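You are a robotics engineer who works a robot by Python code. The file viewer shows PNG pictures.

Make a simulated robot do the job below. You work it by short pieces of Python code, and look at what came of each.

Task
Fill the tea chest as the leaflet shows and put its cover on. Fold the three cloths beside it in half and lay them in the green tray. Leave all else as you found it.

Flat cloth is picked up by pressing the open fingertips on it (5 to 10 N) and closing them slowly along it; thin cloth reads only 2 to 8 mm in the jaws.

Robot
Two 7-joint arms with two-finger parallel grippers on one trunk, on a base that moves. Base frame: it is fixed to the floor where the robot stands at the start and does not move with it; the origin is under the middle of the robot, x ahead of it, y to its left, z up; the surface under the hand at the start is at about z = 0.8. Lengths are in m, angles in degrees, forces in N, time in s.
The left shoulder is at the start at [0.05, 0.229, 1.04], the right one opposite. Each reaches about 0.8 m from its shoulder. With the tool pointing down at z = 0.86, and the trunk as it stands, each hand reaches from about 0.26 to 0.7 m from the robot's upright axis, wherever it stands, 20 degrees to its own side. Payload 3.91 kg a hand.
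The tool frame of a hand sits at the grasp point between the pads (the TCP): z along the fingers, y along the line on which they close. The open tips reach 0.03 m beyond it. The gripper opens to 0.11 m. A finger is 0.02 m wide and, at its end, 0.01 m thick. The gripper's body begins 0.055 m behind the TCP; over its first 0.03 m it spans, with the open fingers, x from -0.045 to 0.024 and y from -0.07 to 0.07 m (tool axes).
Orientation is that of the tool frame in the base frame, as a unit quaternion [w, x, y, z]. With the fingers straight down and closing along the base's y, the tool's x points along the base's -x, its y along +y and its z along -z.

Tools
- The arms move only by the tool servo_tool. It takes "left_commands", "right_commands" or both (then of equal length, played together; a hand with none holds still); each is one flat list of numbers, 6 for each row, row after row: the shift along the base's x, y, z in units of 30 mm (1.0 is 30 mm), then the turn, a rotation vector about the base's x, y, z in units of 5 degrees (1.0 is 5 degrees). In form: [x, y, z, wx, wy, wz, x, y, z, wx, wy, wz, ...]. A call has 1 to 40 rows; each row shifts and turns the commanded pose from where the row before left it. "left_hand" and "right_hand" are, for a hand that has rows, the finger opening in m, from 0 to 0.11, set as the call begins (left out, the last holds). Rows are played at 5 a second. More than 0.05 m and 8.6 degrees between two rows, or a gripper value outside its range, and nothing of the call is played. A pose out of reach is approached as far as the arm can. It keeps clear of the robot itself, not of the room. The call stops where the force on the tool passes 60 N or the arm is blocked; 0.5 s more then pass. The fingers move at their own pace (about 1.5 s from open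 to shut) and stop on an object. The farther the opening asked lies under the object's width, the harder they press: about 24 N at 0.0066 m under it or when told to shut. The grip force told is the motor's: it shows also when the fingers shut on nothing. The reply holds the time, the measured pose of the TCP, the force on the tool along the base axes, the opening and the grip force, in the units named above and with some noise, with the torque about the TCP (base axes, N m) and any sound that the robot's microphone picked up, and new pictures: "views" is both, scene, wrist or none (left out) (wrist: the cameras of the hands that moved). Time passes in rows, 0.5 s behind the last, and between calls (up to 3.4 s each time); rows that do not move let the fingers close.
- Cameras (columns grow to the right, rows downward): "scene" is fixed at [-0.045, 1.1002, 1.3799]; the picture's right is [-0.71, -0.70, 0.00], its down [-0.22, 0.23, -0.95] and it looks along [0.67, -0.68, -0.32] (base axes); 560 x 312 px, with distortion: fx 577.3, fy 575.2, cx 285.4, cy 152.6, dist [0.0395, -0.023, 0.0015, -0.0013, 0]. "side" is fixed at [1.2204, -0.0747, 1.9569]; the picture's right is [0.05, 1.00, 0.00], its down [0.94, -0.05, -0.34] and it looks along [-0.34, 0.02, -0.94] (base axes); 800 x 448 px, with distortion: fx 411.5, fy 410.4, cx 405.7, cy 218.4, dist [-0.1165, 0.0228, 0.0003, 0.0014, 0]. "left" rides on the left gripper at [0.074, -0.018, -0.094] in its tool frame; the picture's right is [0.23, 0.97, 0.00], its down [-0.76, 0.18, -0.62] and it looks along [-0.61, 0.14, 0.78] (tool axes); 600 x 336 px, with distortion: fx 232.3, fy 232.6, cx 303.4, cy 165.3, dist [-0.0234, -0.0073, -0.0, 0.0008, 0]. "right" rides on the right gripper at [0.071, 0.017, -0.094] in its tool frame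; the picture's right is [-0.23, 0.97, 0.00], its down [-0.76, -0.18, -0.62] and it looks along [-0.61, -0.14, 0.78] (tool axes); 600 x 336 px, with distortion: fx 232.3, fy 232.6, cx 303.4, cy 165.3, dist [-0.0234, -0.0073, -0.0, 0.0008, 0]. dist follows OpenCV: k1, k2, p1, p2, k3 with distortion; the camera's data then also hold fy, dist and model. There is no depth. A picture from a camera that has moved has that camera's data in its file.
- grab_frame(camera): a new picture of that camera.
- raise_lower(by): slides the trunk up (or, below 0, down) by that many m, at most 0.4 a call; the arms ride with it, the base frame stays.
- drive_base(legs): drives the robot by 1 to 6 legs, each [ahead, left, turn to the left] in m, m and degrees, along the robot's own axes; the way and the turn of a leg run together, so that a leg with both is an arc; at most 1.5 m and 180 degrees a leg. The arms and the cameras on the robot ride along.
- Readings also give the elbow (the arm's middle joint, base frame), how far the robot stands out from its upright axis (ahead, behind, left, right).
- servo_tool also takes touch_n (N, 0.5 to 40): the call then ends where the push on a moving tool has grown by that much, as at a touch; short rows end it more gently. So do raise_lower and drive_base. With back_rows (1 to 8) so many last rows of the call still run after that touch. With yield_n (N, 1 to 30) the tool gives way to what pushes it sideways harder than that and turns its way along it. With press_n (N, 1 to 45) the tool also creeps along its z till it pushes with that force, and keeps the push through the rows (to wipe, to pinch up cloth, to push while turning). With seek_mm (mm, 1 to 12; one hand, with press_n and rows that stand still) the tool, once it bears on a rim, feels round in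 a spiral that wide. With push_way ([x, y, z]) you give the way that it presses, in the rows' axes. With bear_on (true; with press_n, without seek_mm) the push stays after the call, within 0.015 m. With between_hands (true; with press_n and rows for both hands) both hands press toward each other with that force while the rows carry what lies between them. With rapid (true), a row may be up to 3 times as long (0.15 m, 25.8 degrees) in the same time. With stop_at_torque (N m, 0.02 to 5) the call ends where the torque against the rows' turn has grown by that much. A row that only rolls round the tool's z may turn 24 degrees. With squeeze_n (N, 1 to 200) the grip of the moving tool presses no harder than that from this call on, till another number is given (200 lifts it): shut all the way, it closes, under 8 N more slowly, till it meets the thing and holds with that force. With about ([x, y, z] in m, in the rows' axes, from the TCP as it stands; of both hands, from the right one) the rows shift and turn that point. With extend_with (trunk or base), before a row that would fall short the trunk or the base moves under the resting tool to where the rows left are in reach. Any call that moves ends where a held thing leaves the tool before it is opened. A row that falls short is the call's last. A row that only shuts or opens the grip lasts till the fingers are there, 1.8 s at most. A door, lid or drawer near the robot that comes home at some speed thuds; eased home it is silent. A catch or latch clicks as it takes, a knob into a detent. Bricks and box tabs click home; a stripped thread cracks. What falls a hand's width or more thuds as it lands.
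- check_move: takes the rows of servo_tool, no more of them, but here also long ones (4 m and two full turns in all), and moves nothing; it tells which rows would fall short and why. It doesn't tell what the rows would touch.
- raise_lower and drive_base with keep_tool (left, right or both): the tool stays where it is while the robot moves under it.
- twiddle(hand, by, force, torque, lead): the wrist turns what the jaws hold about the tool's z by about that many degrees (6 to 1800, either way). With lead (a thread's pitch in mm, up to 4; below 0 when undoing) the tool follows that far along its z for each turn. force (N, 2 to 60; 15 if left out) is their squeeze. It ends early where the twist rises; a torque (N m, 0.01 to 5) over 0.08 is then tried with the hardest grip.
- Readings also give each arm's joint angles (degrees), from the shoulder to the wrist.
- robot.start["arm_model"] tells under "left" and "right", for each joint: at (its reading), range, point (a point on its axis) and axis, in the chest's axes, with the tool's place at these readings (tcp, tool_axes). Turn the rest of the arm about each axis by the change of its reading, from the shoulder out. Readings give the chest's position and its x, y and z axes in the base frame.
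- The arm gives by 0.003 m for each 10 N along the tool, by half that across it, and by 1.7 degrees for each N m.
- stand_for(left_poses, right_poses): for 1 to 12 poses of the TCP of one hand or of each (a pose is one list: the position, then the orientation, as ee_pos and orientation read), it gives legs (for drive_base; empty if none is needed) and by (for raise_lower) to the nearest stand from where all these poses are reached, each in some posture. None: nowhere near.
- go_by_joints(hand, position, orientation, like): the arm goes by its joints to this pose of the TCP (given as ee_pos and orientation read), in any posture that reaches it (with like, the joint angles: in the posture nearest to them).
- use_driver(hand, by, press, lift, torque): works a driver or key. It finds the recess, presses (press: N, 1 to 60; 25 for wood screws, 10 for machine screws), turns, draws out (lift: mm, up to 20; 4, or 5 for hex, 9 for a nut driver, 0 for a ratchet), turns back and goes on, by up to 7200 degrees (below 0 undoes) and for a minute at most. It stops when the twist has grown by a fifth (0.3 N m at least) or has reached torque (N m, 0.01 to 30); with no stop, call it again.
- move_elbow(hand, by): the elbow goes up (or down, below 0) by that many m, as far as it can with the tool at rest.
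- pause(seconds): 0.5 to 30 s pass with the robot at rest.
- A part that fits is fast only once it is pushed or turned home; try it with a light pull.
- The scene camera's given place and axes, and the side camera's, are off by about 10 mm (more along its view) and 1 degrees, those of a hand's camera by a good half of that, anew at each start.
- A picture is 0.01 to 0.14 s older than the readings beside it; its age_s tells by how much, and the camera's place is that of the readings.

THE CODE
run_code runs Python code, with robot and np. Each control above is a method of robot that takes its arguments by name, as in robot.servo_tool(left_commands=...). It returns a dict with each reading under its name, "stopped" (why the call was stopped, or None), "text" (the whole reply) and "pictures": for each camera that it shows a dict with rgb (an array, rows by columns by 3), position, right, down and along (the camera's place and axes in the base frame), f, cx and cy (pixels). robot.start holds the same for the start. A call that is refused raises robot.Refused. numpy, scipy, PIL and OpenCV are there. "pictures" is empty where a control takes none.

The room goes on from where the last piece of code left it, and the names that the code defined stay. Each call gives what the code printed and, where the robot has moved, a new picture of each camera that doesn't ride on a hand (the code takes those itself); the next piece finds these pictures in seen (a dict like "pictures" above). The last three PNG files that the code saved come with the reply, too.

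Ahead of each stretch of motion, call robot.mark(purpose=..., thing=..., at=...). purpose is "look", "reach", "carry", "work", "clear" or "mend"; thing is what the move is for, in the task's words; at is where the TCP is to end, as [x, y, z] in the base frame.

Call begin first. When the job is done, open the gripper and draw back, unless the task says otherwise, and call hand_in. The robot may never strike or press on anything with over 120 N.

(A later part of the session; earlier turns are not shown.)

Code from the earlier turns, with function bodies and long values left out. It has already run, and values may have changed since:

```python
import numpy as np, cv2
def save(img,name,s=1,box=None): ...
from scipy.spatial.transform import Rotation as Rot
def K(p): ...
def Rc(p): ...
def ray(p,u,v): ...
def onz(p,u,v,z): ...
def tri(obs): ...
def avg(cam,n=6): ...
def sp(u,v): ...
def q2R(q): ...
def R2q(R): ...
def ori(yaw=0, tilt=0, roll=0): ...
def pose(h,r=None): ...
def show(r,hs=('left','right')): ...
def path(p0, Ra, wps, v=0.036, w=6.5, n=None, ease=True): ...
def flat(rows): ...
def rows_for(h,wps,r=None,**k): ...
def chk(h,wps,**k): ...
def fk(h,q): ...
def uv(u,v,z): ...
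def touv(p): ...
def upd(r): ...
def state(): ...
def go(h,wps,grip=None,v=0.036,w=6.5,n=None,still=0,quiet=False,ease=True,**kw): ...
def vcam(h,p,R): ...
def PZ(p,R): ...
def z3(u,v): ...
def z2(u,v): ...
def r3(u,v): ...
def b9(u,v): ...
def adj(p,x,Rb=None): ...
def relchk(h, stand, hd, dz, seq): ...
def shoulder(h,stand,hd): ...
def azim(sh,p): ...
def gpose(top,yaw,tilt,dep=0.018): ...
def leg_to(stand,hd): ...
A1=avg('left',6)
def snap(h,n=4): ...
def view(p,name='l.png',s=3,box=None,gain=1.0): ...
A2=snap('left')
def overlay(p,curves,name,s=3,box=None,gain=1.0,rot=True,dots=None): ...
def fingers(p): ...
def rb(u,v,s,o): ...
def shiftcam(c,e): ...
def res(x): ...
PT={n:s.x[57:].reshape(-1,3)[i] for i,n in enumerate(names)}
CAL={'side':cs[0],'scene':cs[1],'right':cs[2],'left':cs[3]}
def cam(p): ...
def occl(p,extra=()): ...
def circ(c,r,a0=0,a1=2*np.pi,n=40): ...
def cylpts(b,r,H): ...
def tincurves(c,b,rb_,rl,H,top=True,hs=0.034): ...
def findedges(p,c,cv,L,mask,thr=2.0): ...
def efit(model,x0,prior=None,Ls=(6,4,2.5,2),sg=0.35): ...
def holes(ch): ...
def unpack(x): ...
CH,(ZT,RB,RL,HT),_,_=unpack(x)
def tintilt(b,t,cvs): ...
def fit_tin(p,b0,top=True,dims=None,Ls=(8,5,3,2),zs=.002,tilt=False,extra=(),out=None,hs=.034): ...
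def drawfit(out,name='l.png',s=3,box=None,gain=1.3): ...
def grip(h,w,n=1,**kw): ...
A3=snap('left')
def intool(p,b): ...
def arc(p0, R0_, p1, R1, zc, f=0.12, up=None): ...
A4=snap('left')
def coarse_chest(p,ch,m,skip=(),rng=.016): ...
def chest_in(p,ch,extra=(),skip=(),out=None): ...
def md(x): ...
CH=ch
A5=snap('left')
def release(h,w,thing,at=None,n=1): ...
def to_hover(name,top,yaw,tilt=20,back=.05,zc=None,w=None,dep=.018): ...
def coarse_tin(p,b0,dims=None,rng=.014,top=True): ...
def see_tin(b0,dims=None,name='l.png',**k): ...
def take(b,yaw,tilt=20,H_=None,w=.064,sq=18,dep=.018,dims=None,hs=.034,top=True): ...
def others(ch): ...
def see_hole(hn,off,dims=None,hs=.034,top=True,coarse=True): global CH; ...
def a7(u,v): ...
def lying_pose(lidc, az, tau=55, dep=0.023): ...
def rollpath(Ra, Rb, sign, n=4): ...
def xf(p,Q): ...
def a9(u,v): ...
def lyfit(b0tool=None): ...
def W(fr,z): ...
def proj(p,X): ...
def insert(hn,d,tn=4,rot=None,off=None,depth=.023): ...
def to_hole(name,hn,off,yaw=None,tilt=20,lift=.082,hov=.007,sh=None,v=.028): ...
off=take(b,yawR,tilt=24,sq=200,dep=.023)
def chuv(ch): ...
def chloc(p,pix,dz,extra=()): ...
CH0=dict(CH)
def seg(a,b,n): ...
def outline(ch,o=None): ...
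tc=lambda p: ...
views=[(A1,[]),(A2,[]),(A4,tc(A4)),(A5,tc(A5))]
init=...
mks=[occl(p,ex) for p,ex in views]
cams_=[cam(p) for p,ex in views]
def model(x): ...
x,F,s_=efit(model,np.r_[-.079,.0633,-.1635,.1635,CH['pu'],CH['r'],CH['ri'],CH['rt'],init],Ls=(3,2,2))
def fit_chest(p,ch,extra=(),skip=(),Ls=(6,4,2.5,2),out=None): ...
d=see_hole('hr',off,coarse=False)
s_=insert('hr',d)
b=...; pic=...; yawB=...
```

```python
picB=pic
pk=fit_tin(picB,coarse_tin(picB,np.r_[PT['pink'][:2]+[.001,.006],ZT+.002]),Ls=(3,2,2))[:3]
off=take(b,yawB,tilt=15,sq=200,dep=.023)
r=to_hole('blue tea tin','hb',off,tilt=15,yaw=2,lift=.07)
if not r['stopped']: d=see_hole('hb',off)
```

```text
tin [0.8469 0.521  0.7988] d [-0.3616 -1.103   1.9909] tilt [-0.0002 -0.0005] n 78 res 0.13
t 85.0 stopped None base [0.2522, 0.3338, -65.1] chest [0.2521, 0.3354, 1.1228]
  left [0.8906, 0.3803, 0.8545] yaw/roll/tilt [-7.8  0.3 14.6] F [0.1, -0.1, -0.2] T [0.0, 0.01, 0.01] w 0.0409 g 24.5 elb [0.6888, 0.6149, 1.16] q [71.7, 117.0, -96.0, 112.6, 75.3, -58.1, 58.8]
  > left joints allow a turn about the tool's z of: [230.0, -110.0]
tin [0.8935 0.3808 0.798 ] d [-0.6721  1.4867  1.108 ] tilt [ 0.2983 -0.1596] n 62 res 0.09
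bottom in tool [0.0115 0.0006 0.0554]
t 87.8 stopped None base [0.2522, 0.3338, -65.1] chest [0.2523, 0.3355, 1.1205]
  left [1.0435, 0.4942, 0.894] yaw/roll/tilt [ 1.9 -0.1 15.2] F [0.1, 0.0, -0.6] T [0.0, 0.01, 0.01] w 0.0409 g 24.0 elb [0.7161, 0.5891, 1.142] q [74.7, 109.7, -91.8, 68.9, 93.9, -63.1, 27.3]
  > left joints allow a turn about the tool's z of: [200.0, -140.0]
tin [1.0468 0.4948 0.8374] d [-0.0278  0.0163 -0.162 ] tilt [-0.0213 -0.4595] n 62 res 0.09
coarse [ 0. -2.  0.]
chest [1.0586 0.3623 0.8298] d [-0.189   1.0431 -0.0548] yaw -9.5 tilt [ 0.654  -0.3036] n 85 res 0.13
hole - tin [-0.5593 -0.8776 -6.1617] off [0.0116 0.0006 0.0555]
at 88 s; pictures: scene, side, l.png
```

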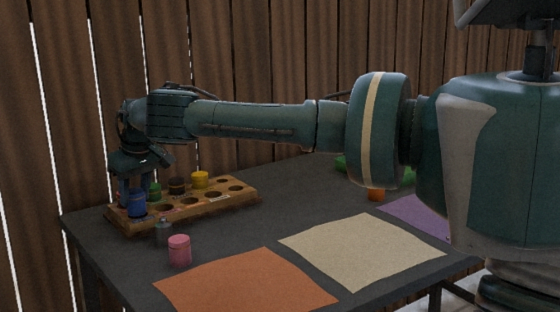

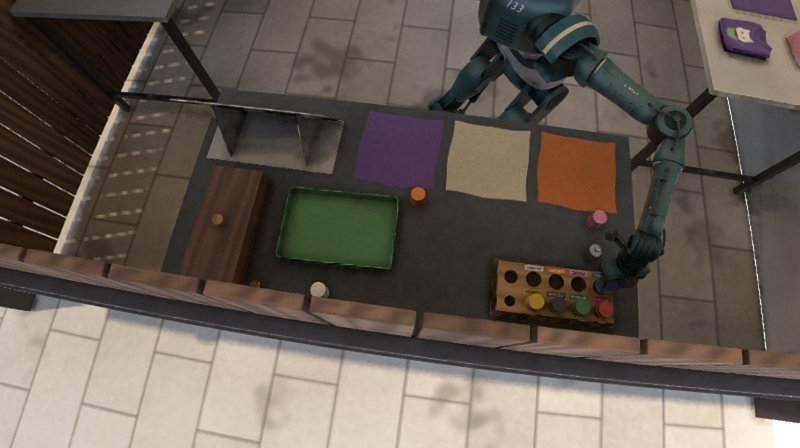

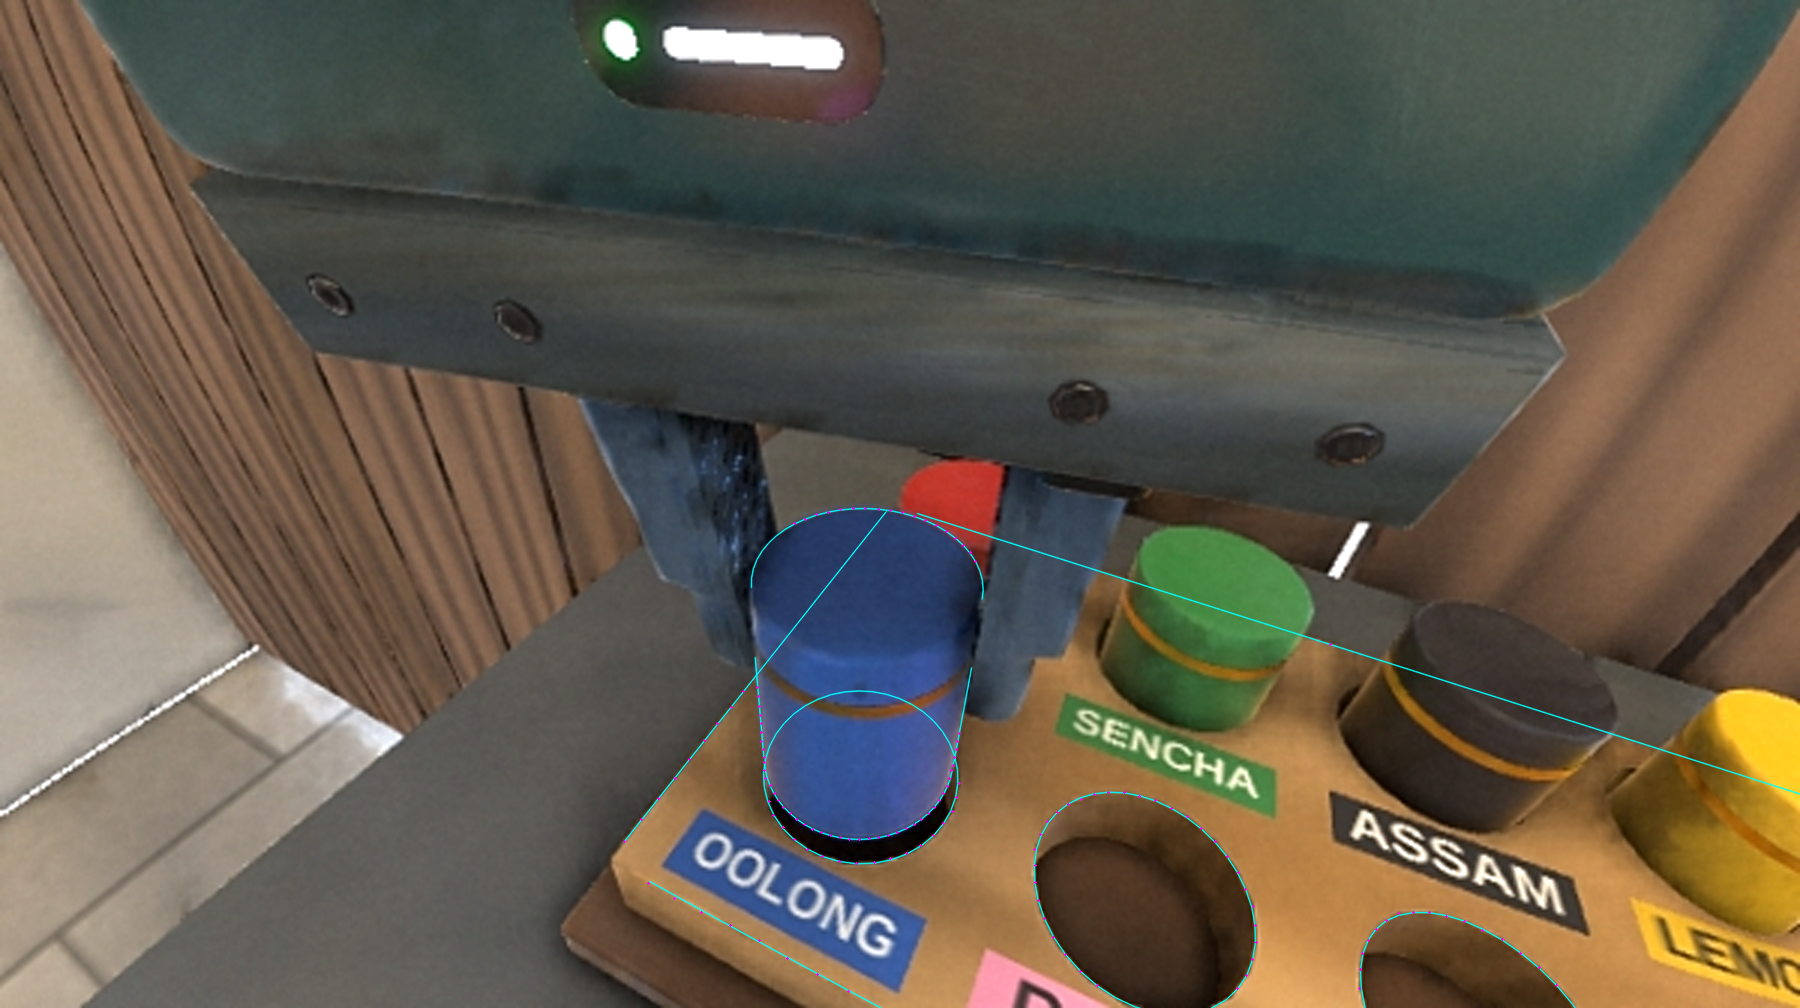

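```python
s_=insert('hb',d)
if s_>.016:
    release('left',.053,'blue tea tin')
    top=pk+[0,0,HT]
    for yawP,tl in[(-10,10),(-20,10),(-10,5)]:
        p,R=gpose(top,yawP,tl,.023);p0,Ra=pose('left');ph=p-R.apply([0,0,.055])
        chk('left',arc(p0,Ra,ph,R,.925)+[(p,R),(p+[0,0,.075],R)])
```

```text
t 90.0 stopped stopped in row 7 (left hand): the force on the tool changed by as much as was asked; the commanded pose now lies on the row's line, as far along as the tool got base [0.2521, 0.3338, -65.1] chest [0.2522, 0.3354, 1.1204]
  left [1.0426, 0.4934, 0.8695] yaw/roll/tilt [ 1.9 -0.1 15.2] F [0.3, -0.1, 0.4] T [0.01, 0.03, 0.01] w 0.0409 g 23.9 elb [0.72, 0.5839, 1.1399] q [74.3, 108.4, -96.3, 68.3, 95.8, -58.6, 27.5]
  > left joints allow a turn about the tool's z of: [200.0, -140.0]
  > stopped in row 7 (left hand): the force on the tool changed by as much as was asked; the commanded pose now lies on the row's line, as far along as the tool got
sunk 0.018338274326834214 xy err [-0.3407  0.0776]
t 90.5 stopped None base [0.2522, 0.3338, -65.1] chest [0.2522, 0.3355, 1.1205]
  left [1.0421, 0.4928, 0.8694] yaw/roll/tilt [ 1.9 -0.1 15.2] F [0.2, 0.1, -0.1] T [-0.01, 0.01, 0.0] w 0.0528 g 0.0 elb [0.72, 0.5839, 1.1399] q [74.2, 108.5, -96.2, 68.6, 95.6, -58.6, 27.8]
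  > left joints allow a turn about the tool's z of: [200.0, -140.0]
13 every row is in reach
13 every row is in reach
13 every row is in reach
at 91 s; pictures: scene, side
```

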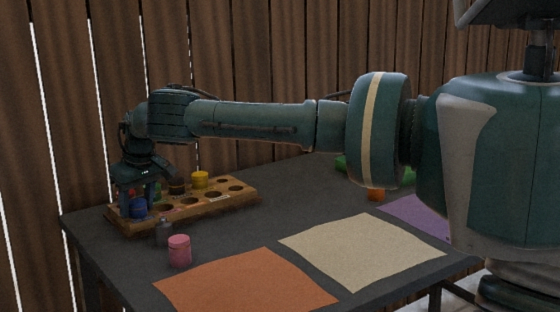

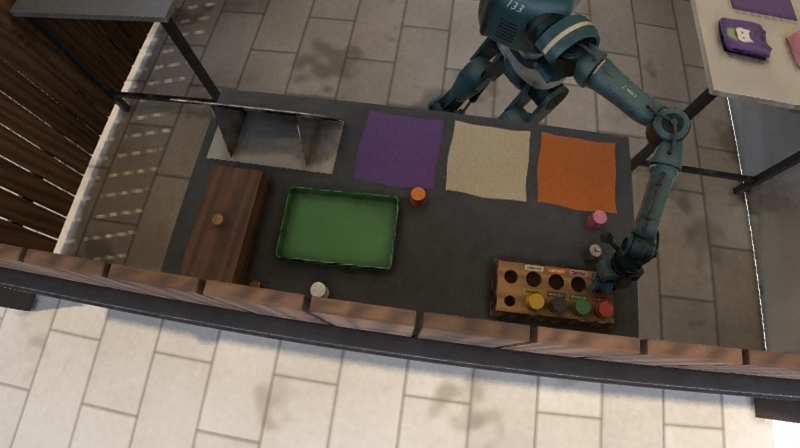

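```python
yawP=-10
to_hover('pink tea tin',top,yawP,tilt=10,zc=.925,dep=.023,back=.055)
b,picP=see_tin(np.r_[top[:2],ZT+.003])
```

```text
t 92.8 stopped None base [0.2522, 0.3338, -65.1] chest [0.2524, 0.3353, 1.1195]
  left [0.8342, 0.523, 0.9116] yaw/roll/tilt [-10.2  -0.1  10.2] F [0.2, -0.1, -0.1] T [0.01, 0.02, -0.01] w 0.0528 g 0.0 elb [0.557, 0.6809, 1.1861] q [73.7, 145.2, -93.5, 117.4, 91.4, -63.5, 27.5]
  > left joints allow a turn about the tool's z of: [200.0, -140.0]
coarse [ 0. -1.  0.]
tin [0.846  0.5203 0.7982] d [-0.9061  0.3263  0.3816] tilt [ 0.0011 -0.0001] n 84 res 0.19
at 93 s; pictures: scene, side, l.png
```

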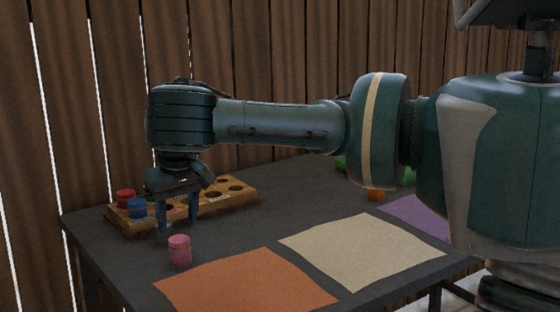

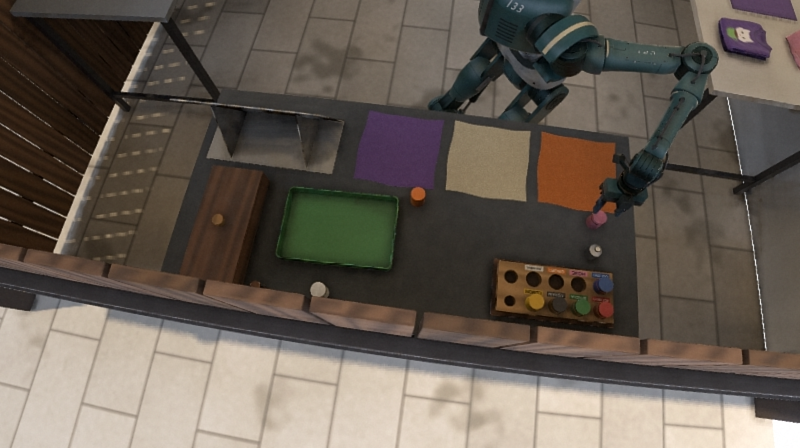

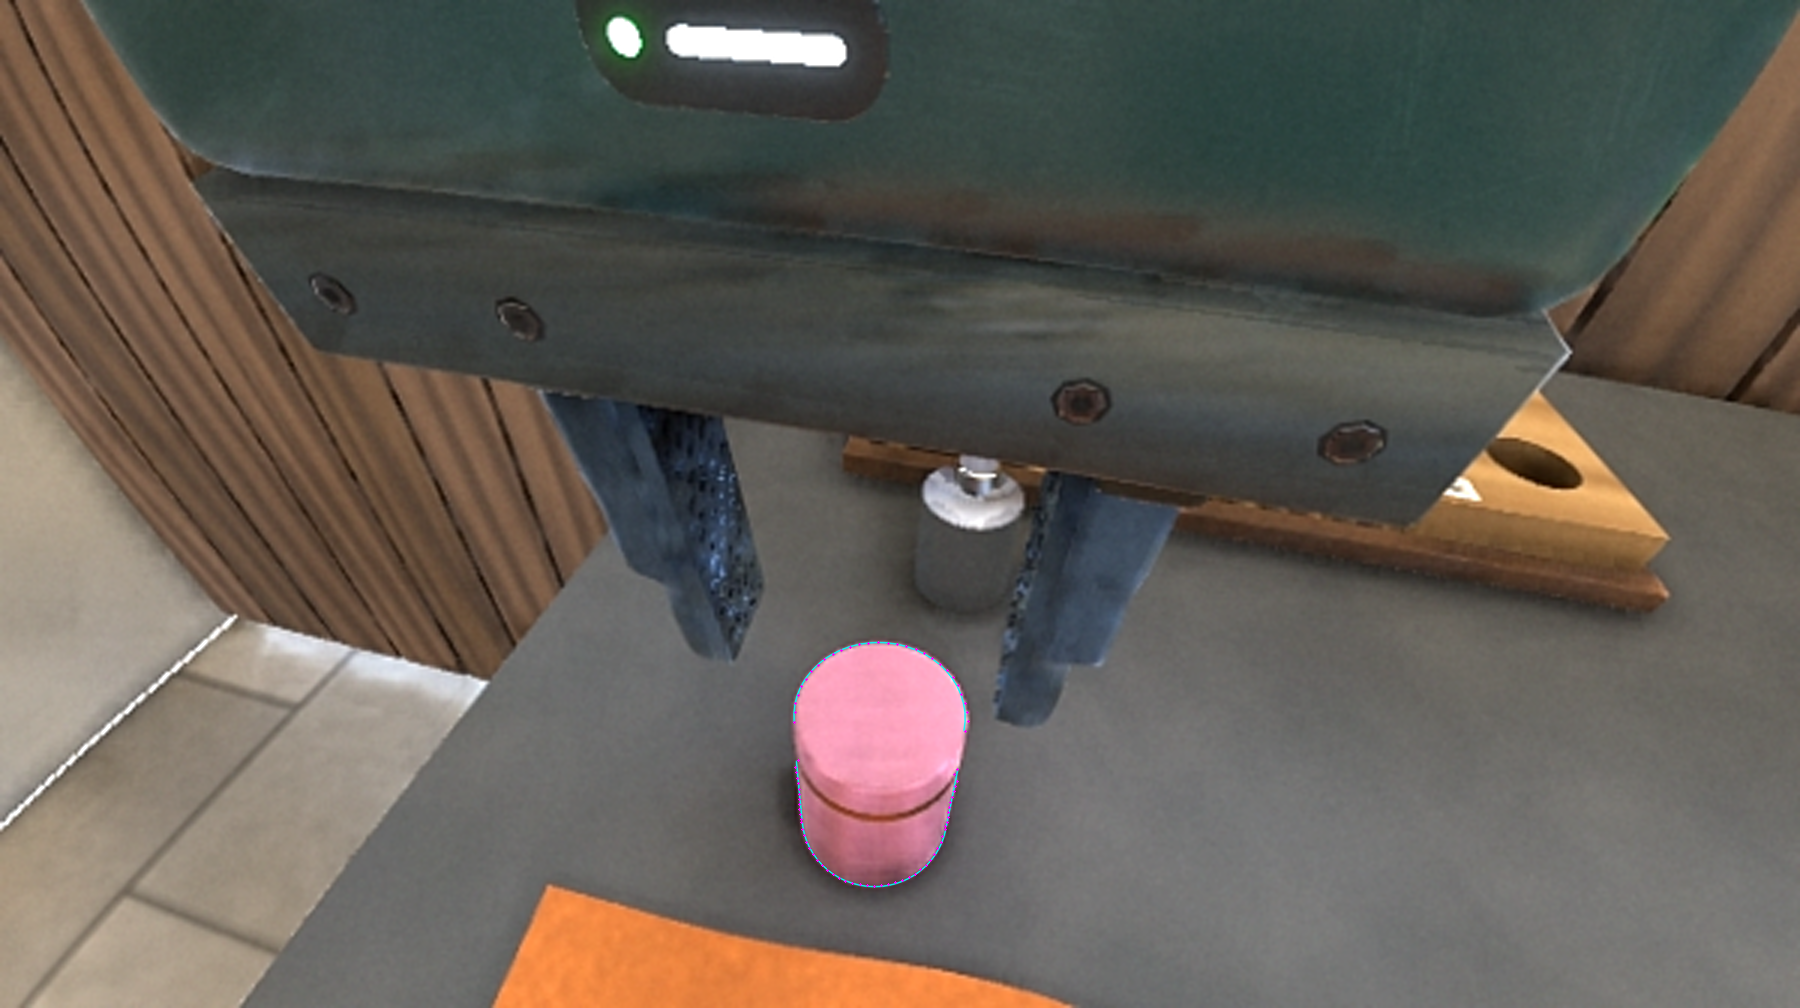

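```python
off=take(b,yawP,tilt=10,sq=200,dep=.023)
r=to_hole('pink tea tin','hp',off,tilt=10,yaw=-5,lift=.08)
if not r['stopped']: d=see_hole('hp',off)
```

```text
t 95.3 stopped None base [0.2522, 0.3338, -65.1] chest [0.2522, 0.3353, 1.1204]
  left [0.8432, 0.5217, 0.8562] yaw/roll/tilt [-10.1   0.2   9.7] F [0.4, 0.4, -0.1] T [0.02, 0.0, 0.0] w 0.0409 g 24.8 elb [0.582, 0.6769, 1.167] q [76.8, 139.8, -103.7, 113.7, 85.0, -57.3, 30.1]
  > left joints allow a turn about the tool's z of: [200.0, -140.0]
tin [0.8459 0.522  0.7984] d [-0.0884  1.6758  0.2064] tilt [0.3269 0.1584] n 60 res 0.09
bottom in tool [0.0071 0.0006 0.0574]
t 98.4 stopped None base [0.2522, 0.3338, -65.1] chest [0.2521, 0.3353, 1.1201]
  left [1.0328, 0.4307, 0.8948] yaw/roll/tilt [-5.1  0.1 10.3] F [0.3, -0.2, -0.6] T [0.03, 0.04, 0.01] w 0.0409 g 23.4 elb [0.735, 0.5639, 1.1439] q [67.5, 104.3, -83.7, 70.5, 95.7, -68.1, 26.6]
  > left joints allow a turn about the tool's z of: [200.0, -140.0]
tin [1.0355 0.4312 0.8368] d [-0.5852  0.0843 -0.1932] tilt [-0.2051  0.2343] n 61 res 0.11
coarse [0. 0. 0.]
chest [1.0593 0.3616 0.8305] d [ 0.652  -0.6955  0.6769] yaw -9.46 tilt [ 0.7518 -0.5339] n 184 res 0.11
hole - tin [ 0.7796 -1.0205 -5.6643] off [0.0078 0.0007 0.0575]
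at 98 s; pictures: scene, side, l.png
```

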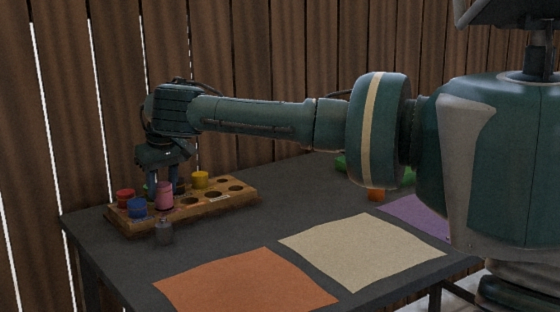

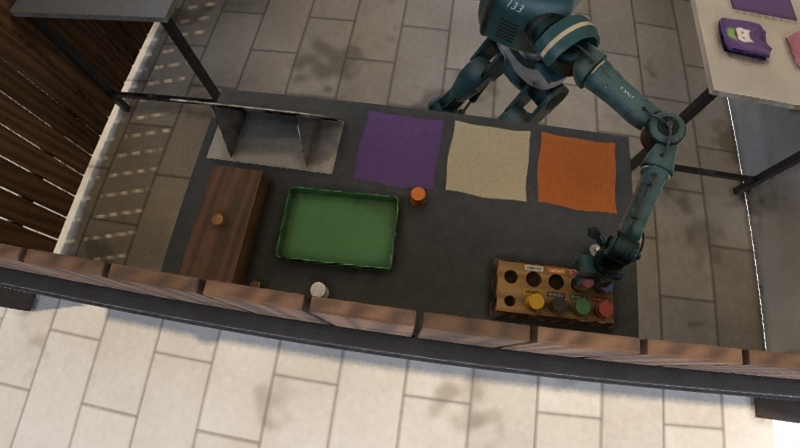

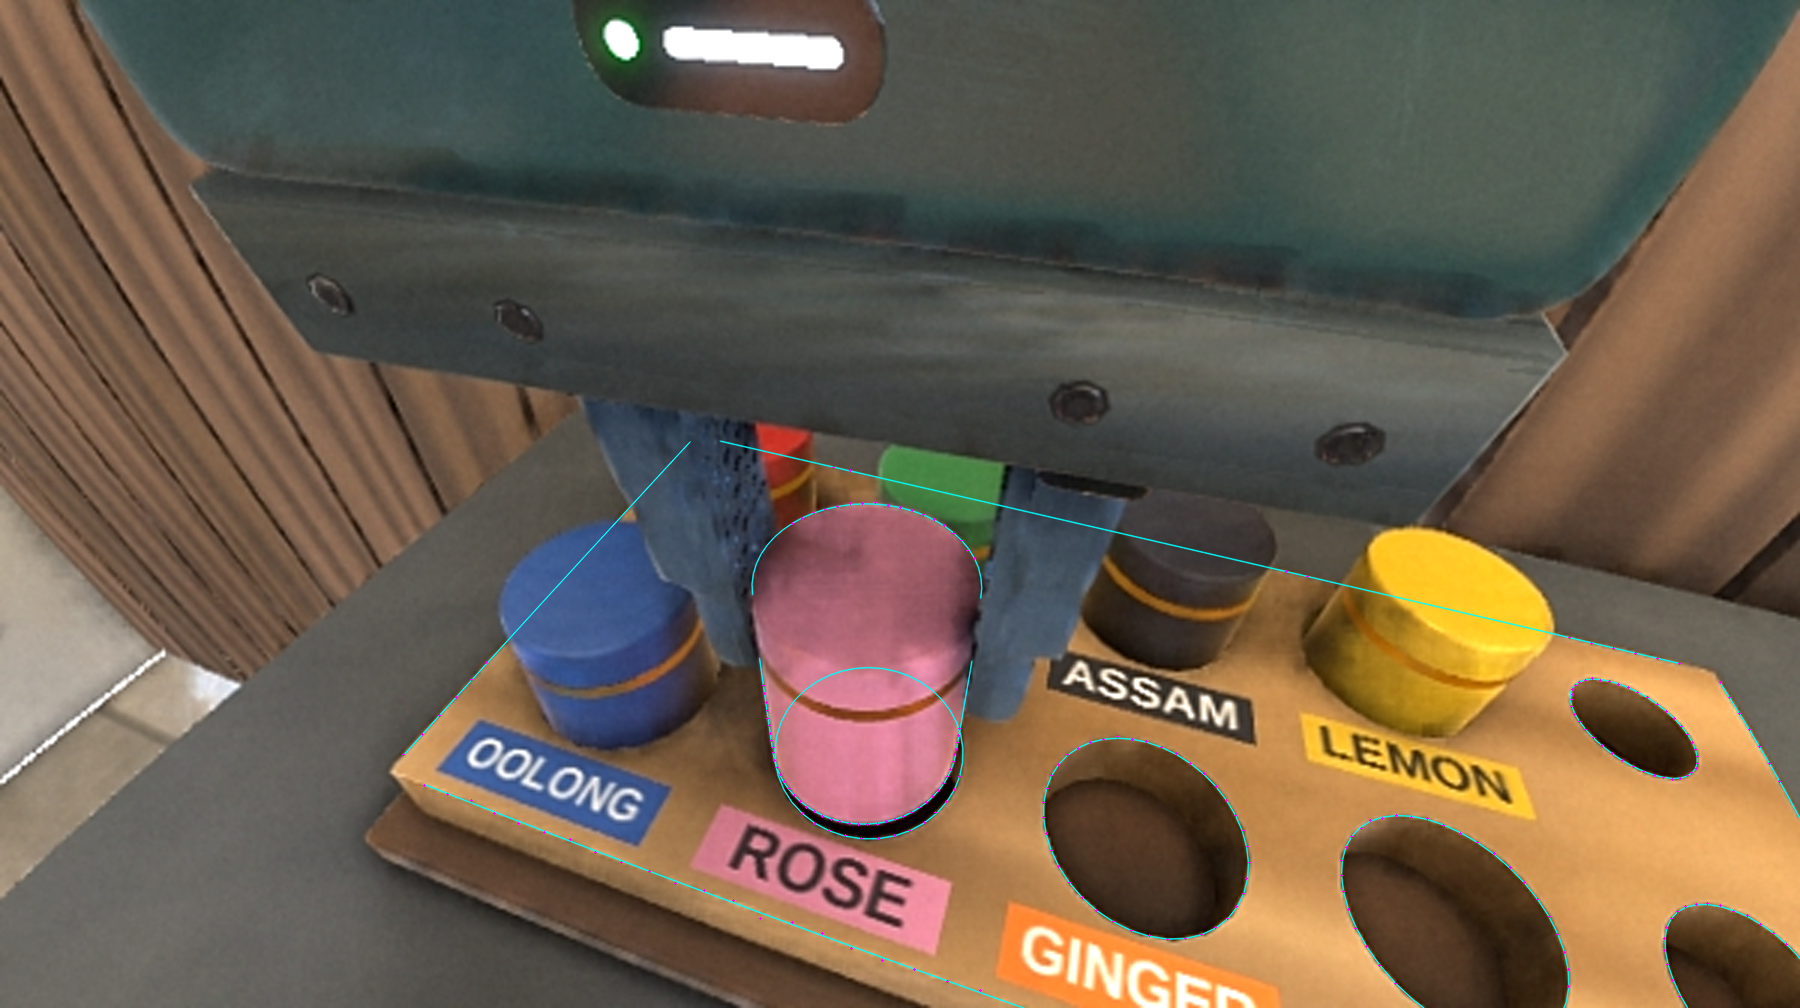

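```python
s_=insert('hp',d)
if s_>.016:
    release('left',.053,'pink tea tin')
    top=np.array([.7555,-.0105,.8465]);yawO=-45
    to_hover('orange tea tin',top,yawO,tilt=12,zc=.925,dep=.023,back=.055)
    b,picO=see_tin(np.r_[top[:2],ZT])
```

```text
t 100.6 stopped stopped in row 7 (left hand): the force on the tool changed by as much as was asked; the commanded pose now lies on the row's line, as far along as the tool got base [0.2521, 0.3338, -65.1] chest [0.252, 0.3352, 1.12]
  left [1.0334, 0.4288, 0.8703] yaw/roll/tilt [-5.1  0.1 10.3] F [0.3, -0.1, 0.7] T [0.0, 0.04, 0.01] w 0.0409 g 23.9 elb [0.74, 0.558, 1.1411] q [66.2, 102.8, -87.1, 69.4, 97.5, -63.7, 26.5]
  > left joints allow a turn about the tool's z of: [200.0, -140.0]
  > stopped in row 7 (left hand): the force on the tool changed by as much as was asked; the commanded pose now lies on the row's line, as far along as the tool got
sunk 0.01883566234577172 xy err [-0.1796 -0.8795]
t 101.2 stopped None base [0.2522, 0.3338, -65.1] chest [0.2521, 0.3353, 1.1201]
  left [1.0334, 0.4289, 0.8703] yaw/roll/tilt [-4.7 -0.  10.1] F [0.2, 0.1, -0.2] T [-0.01, 0.03, -0.01] w 0.0528 g 0.1 elb [0.74, 0.5571, 1.141] q [66.3, 102.7, -87.1, 69.1, 97.9, -63.8, 26.5]
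  > left joints allow a turn about the tool's z of: [200.0, -140.0]
t 105.2 stopped None base [0.2522, 0.3338, -65.1] chest [0.2524, 0.3353, 1.1193]
  left [0.7448, 0.0002, 0.9063] yaw/roll/tilt [-45.2   0.3  11.8] F [0.4, 0.0, -0.3] T [-0.02, 0.05, -0.01] w 0.0528 g 0.1 elb [0.78, 0.32, 1.0679] q [72.9, 54.8, -71.9, 97.8, 70.4, -89.6, 60.3]
  > left joints allow a turn about the tool's z of: [230.0, -110.0]
coarse [ 1. -0.  0.]
tin [ 0.757  -0.0108  0.7942] d [ 0.547  -0.3365 -0.5688] tilt [ 0.0007 -0.0006] n 84 res 0.16
at 105 s; pictures: scene, side, l.png
```

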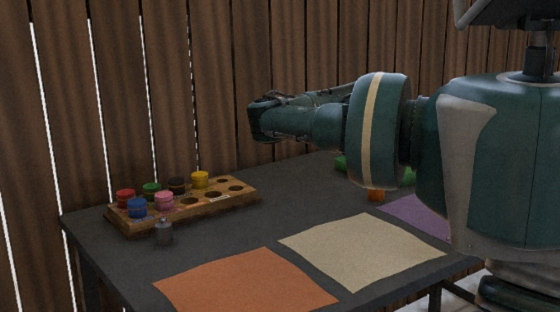

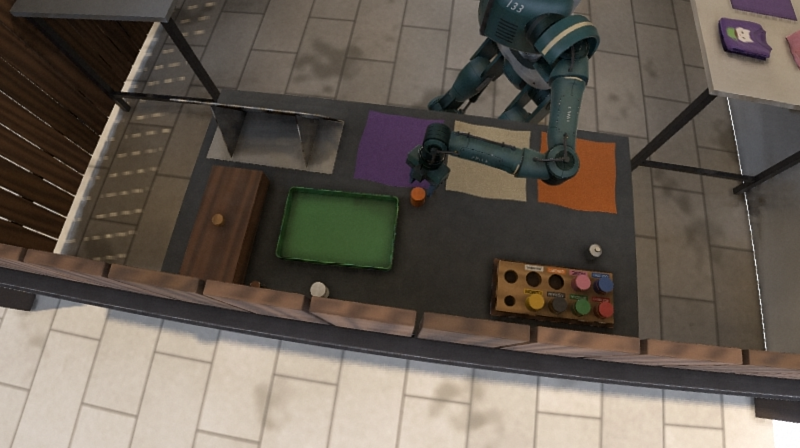

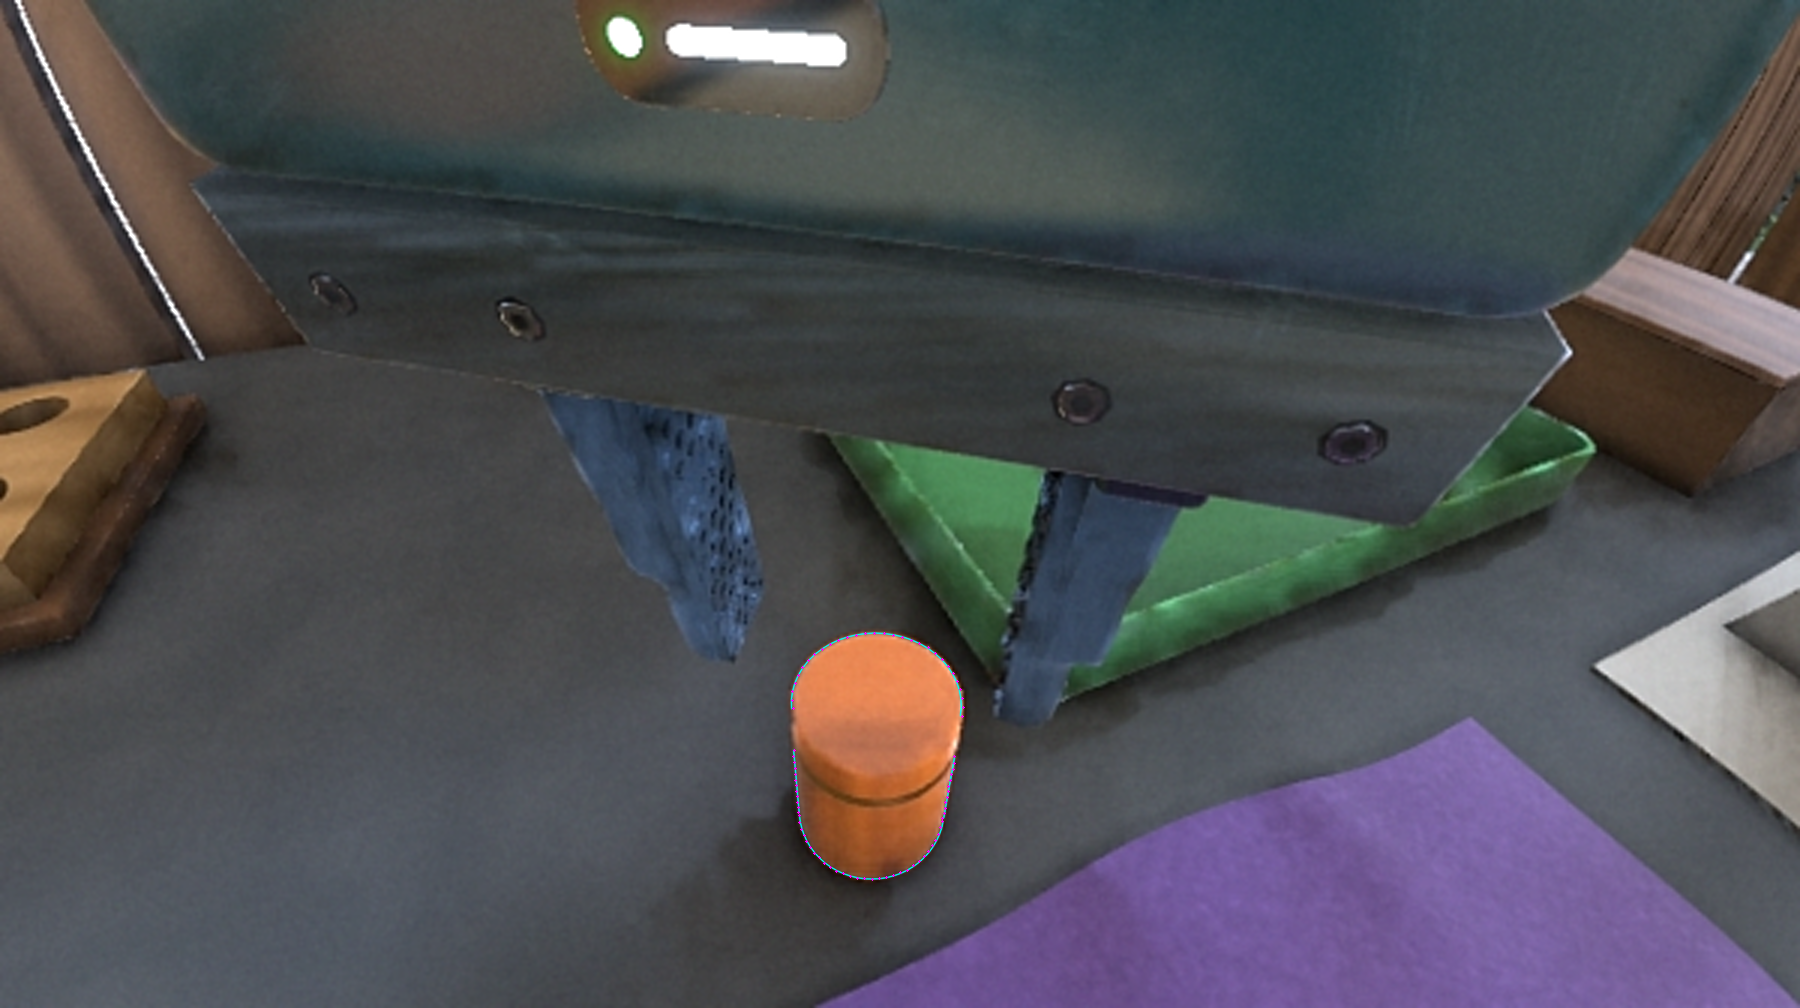

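```python
off=take(b,yawO,tilt=12,sq=200,dep=.023,w=.062)
r=to_hole('orange tea tin','ho',off,tilt=12,yaw=-12,lift=.07)
if not r['stopped']: d=see_hole('ho',off)
```

```text
t 107.8 stopped None base [0.2522, 0.3338, -65.1] chest [0.2523, 0.3354, 1.1193]
  left [0.7538, -0.0079, 0.8522] yaw/roll/tilt [-45.2  -0.1  12.2] F [0.2, 0.0, -0.2] T [-0.01, 0.03, -0.01] w 0.0409 g 24.1 elb [0.775, 0.318, 1.0481] q [67.5, 53.2, -73.4, 93.3, 66.2, -82.4, 58.8]
  > left joints allow a turn about the tool's z of: [230.0, -180.0]
tin [ 0.7569 -0.0102  0.7945] d [-0.196   0.5953  0.2876] tilt [0.2649 0.2635] n 61 res 0.06
bottom in tool [0.0085 0.0006 0.0572]
t 112.6 stopped None base [0.2522, 0.3338, -65.1] chest [0.2527, 0.3353, 1.1203]
  left [1.0227, 0.3675, 0.8954] yaw/roll/tilt [-11.6  -0.3  12.1] F [0.3, 0.0, -0.7] T [0.01, 0.04, 0.0] w 0.0409 g 23.6 elb [0.7448, 0.549, 1.1411] q [65.1, 101.0, -79.0, 76.3, 92.0, -67.3, 30.1]
  > left joints allow a turn about the tool's z of: [200.0, -140.0]
tin [1.0261 0.3672 0.8377] d [-0.3286  0.0879  0.0458] tilt [-0.0002  0.4642] n 60 res 0.12
coarse [ 0.  0. -2.]
chest [1.0598 0.3609 0.8311] d [ 0.5033 -0.69    2.6155] yaw -9.45 tilt [ 0.7214 -0.5545] n 204 res 0.14
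hole - tin [ 0.2381 -0.7177 -6.9175] off [0.0088 0.0007 0.0571]
at 113 s; pictures: scene, side, l.png
```

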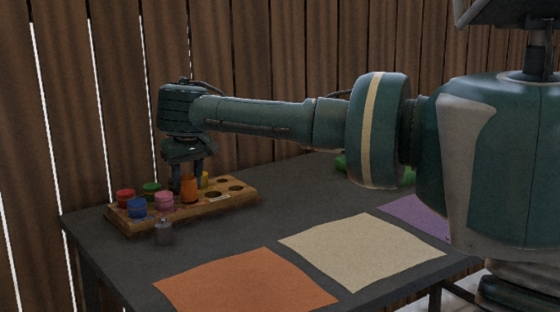

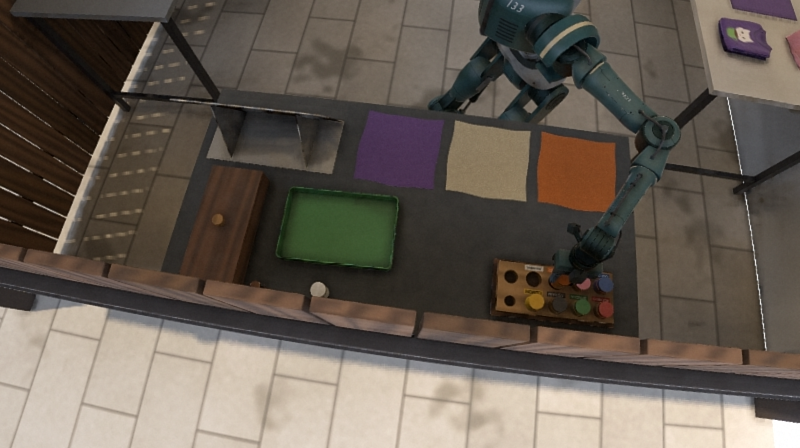

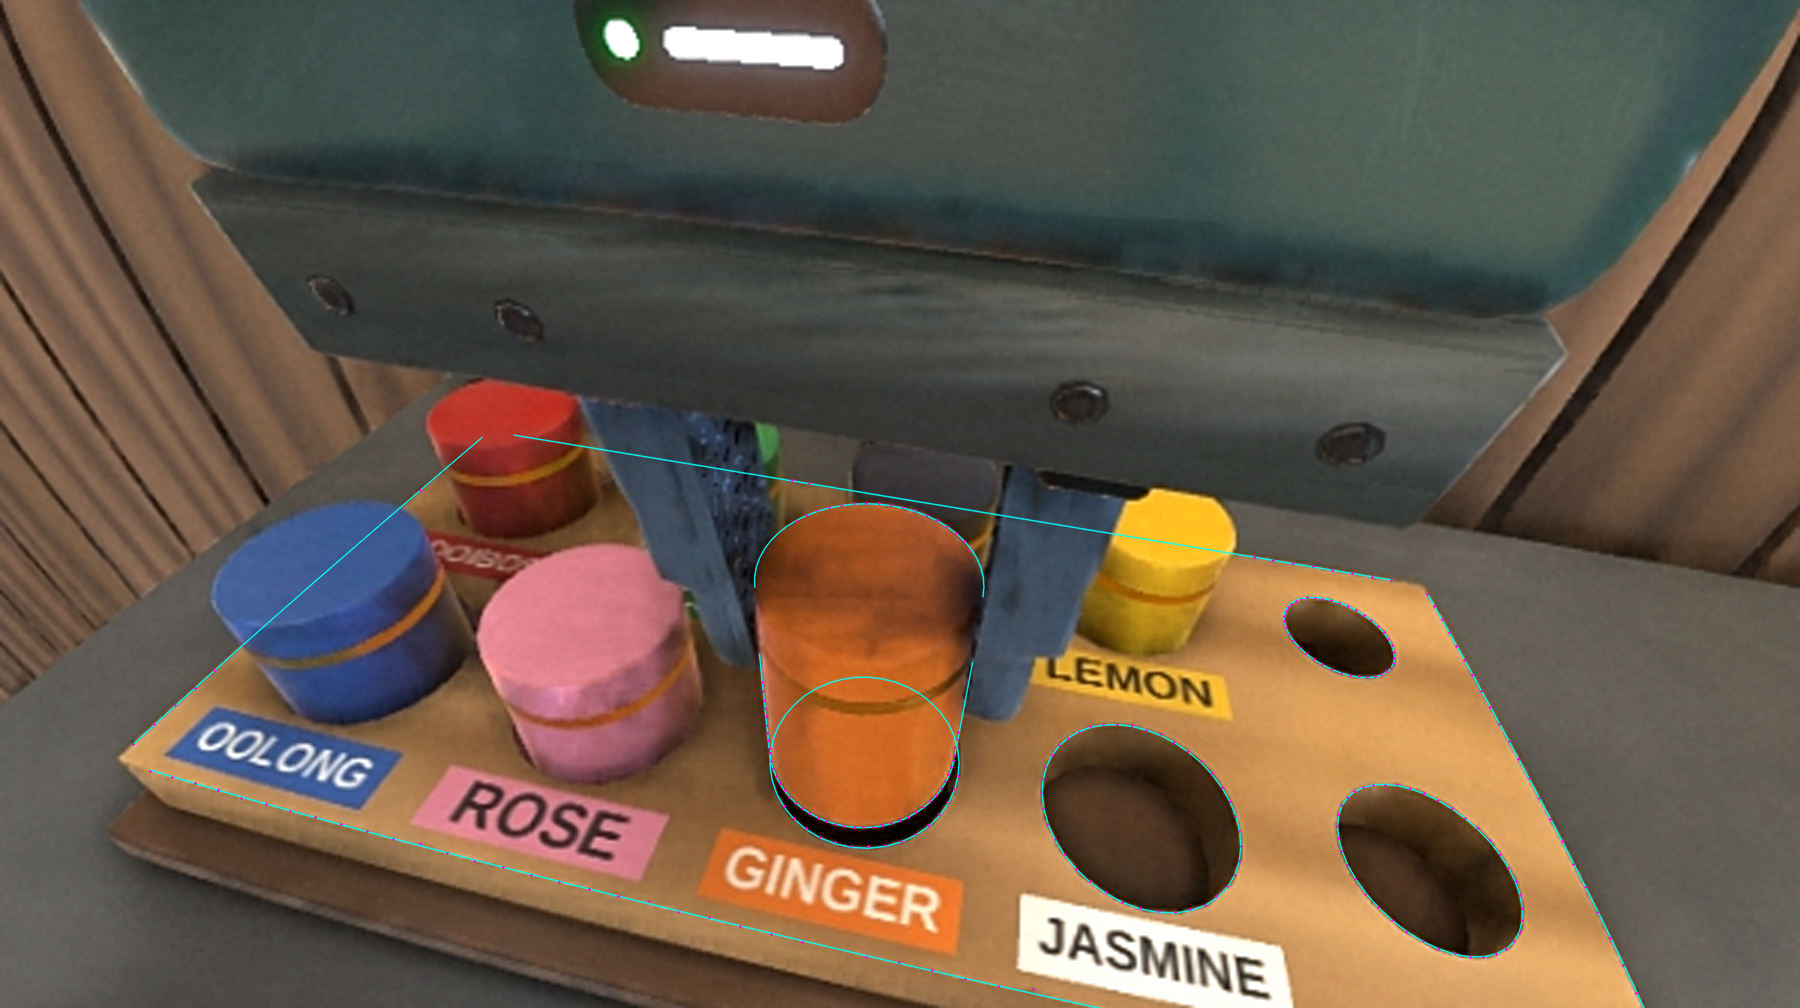

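```python
picCh=snap('left',8)
s_=insert('ho',d)
if s_>.016: release('left',.053,'orange tea tin')
S2=avg('side',10);SS=adj(S2,CAL['side']);C2=avg('scene',10);SC=adj(C2,CAL['scene'])
save(np.clip(S2['rgb']*1.7,0,255).astype(np.uint8),'a.png',6,(150,80,420,320))
save(np.clip(C2['rgb']*1.7,0,255).astype(np.uint8),'s.png',10,(330,95,450,185))
```

```text
t 114.9 stopped stopped in row 7 (left hand): the force on the tool changed by as much as was asked; the commanded pose now lies on the row's line, as far along as the tool got base [0.2522, 0.3338, -65.1] chest [0.2525, 0.3352, 1.1203]
  left [1.0221, 0.3676, 0.8701] yaw/roll/tilt [-11.6  -0.2  12.1] F [0.1, 0.0, 0.3] T [0.0, 0.03, 0.0] w 0.0409 g 23.6 elb [0.748, 0.5441, 1.1379] q [63.2, 99.9, -81.9, 75.4, 93.2, -62.8, 30.2]
  > left joints allow a turn about the tool's z of: [200.0, -140.0]
  > stopped in row 7 (left hand): the force on the tool changed by as much as was asked; the commanded pose now lies on the row's line, as far along as the tool got
sunk 0.01838246749707939 xy err [-0.8381  0.8177]
t 115.4 stopped None base [0.2522, 0.3338, -65.1] chest [0.2525, 0.3353, 1.1203]
  left [1.0232, 0.3669, 0.8701] yaw/roll/tilt [-11.6  -0.2  12.1] F [0.3, 0.0, -0.3] T [0.0, 0.04, 0.0] w 0.0528 g 0.0 elb [0.7491, 0.543, 1.1382] q [63.2, 99.7, -81.8, 75.2, 93.1, -62.9, 30.1]
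  > left joints allow a turn about the tool's z of: [200.0, -140.0]
at 115 s; pictures: scene, side, a.png, s.png
```

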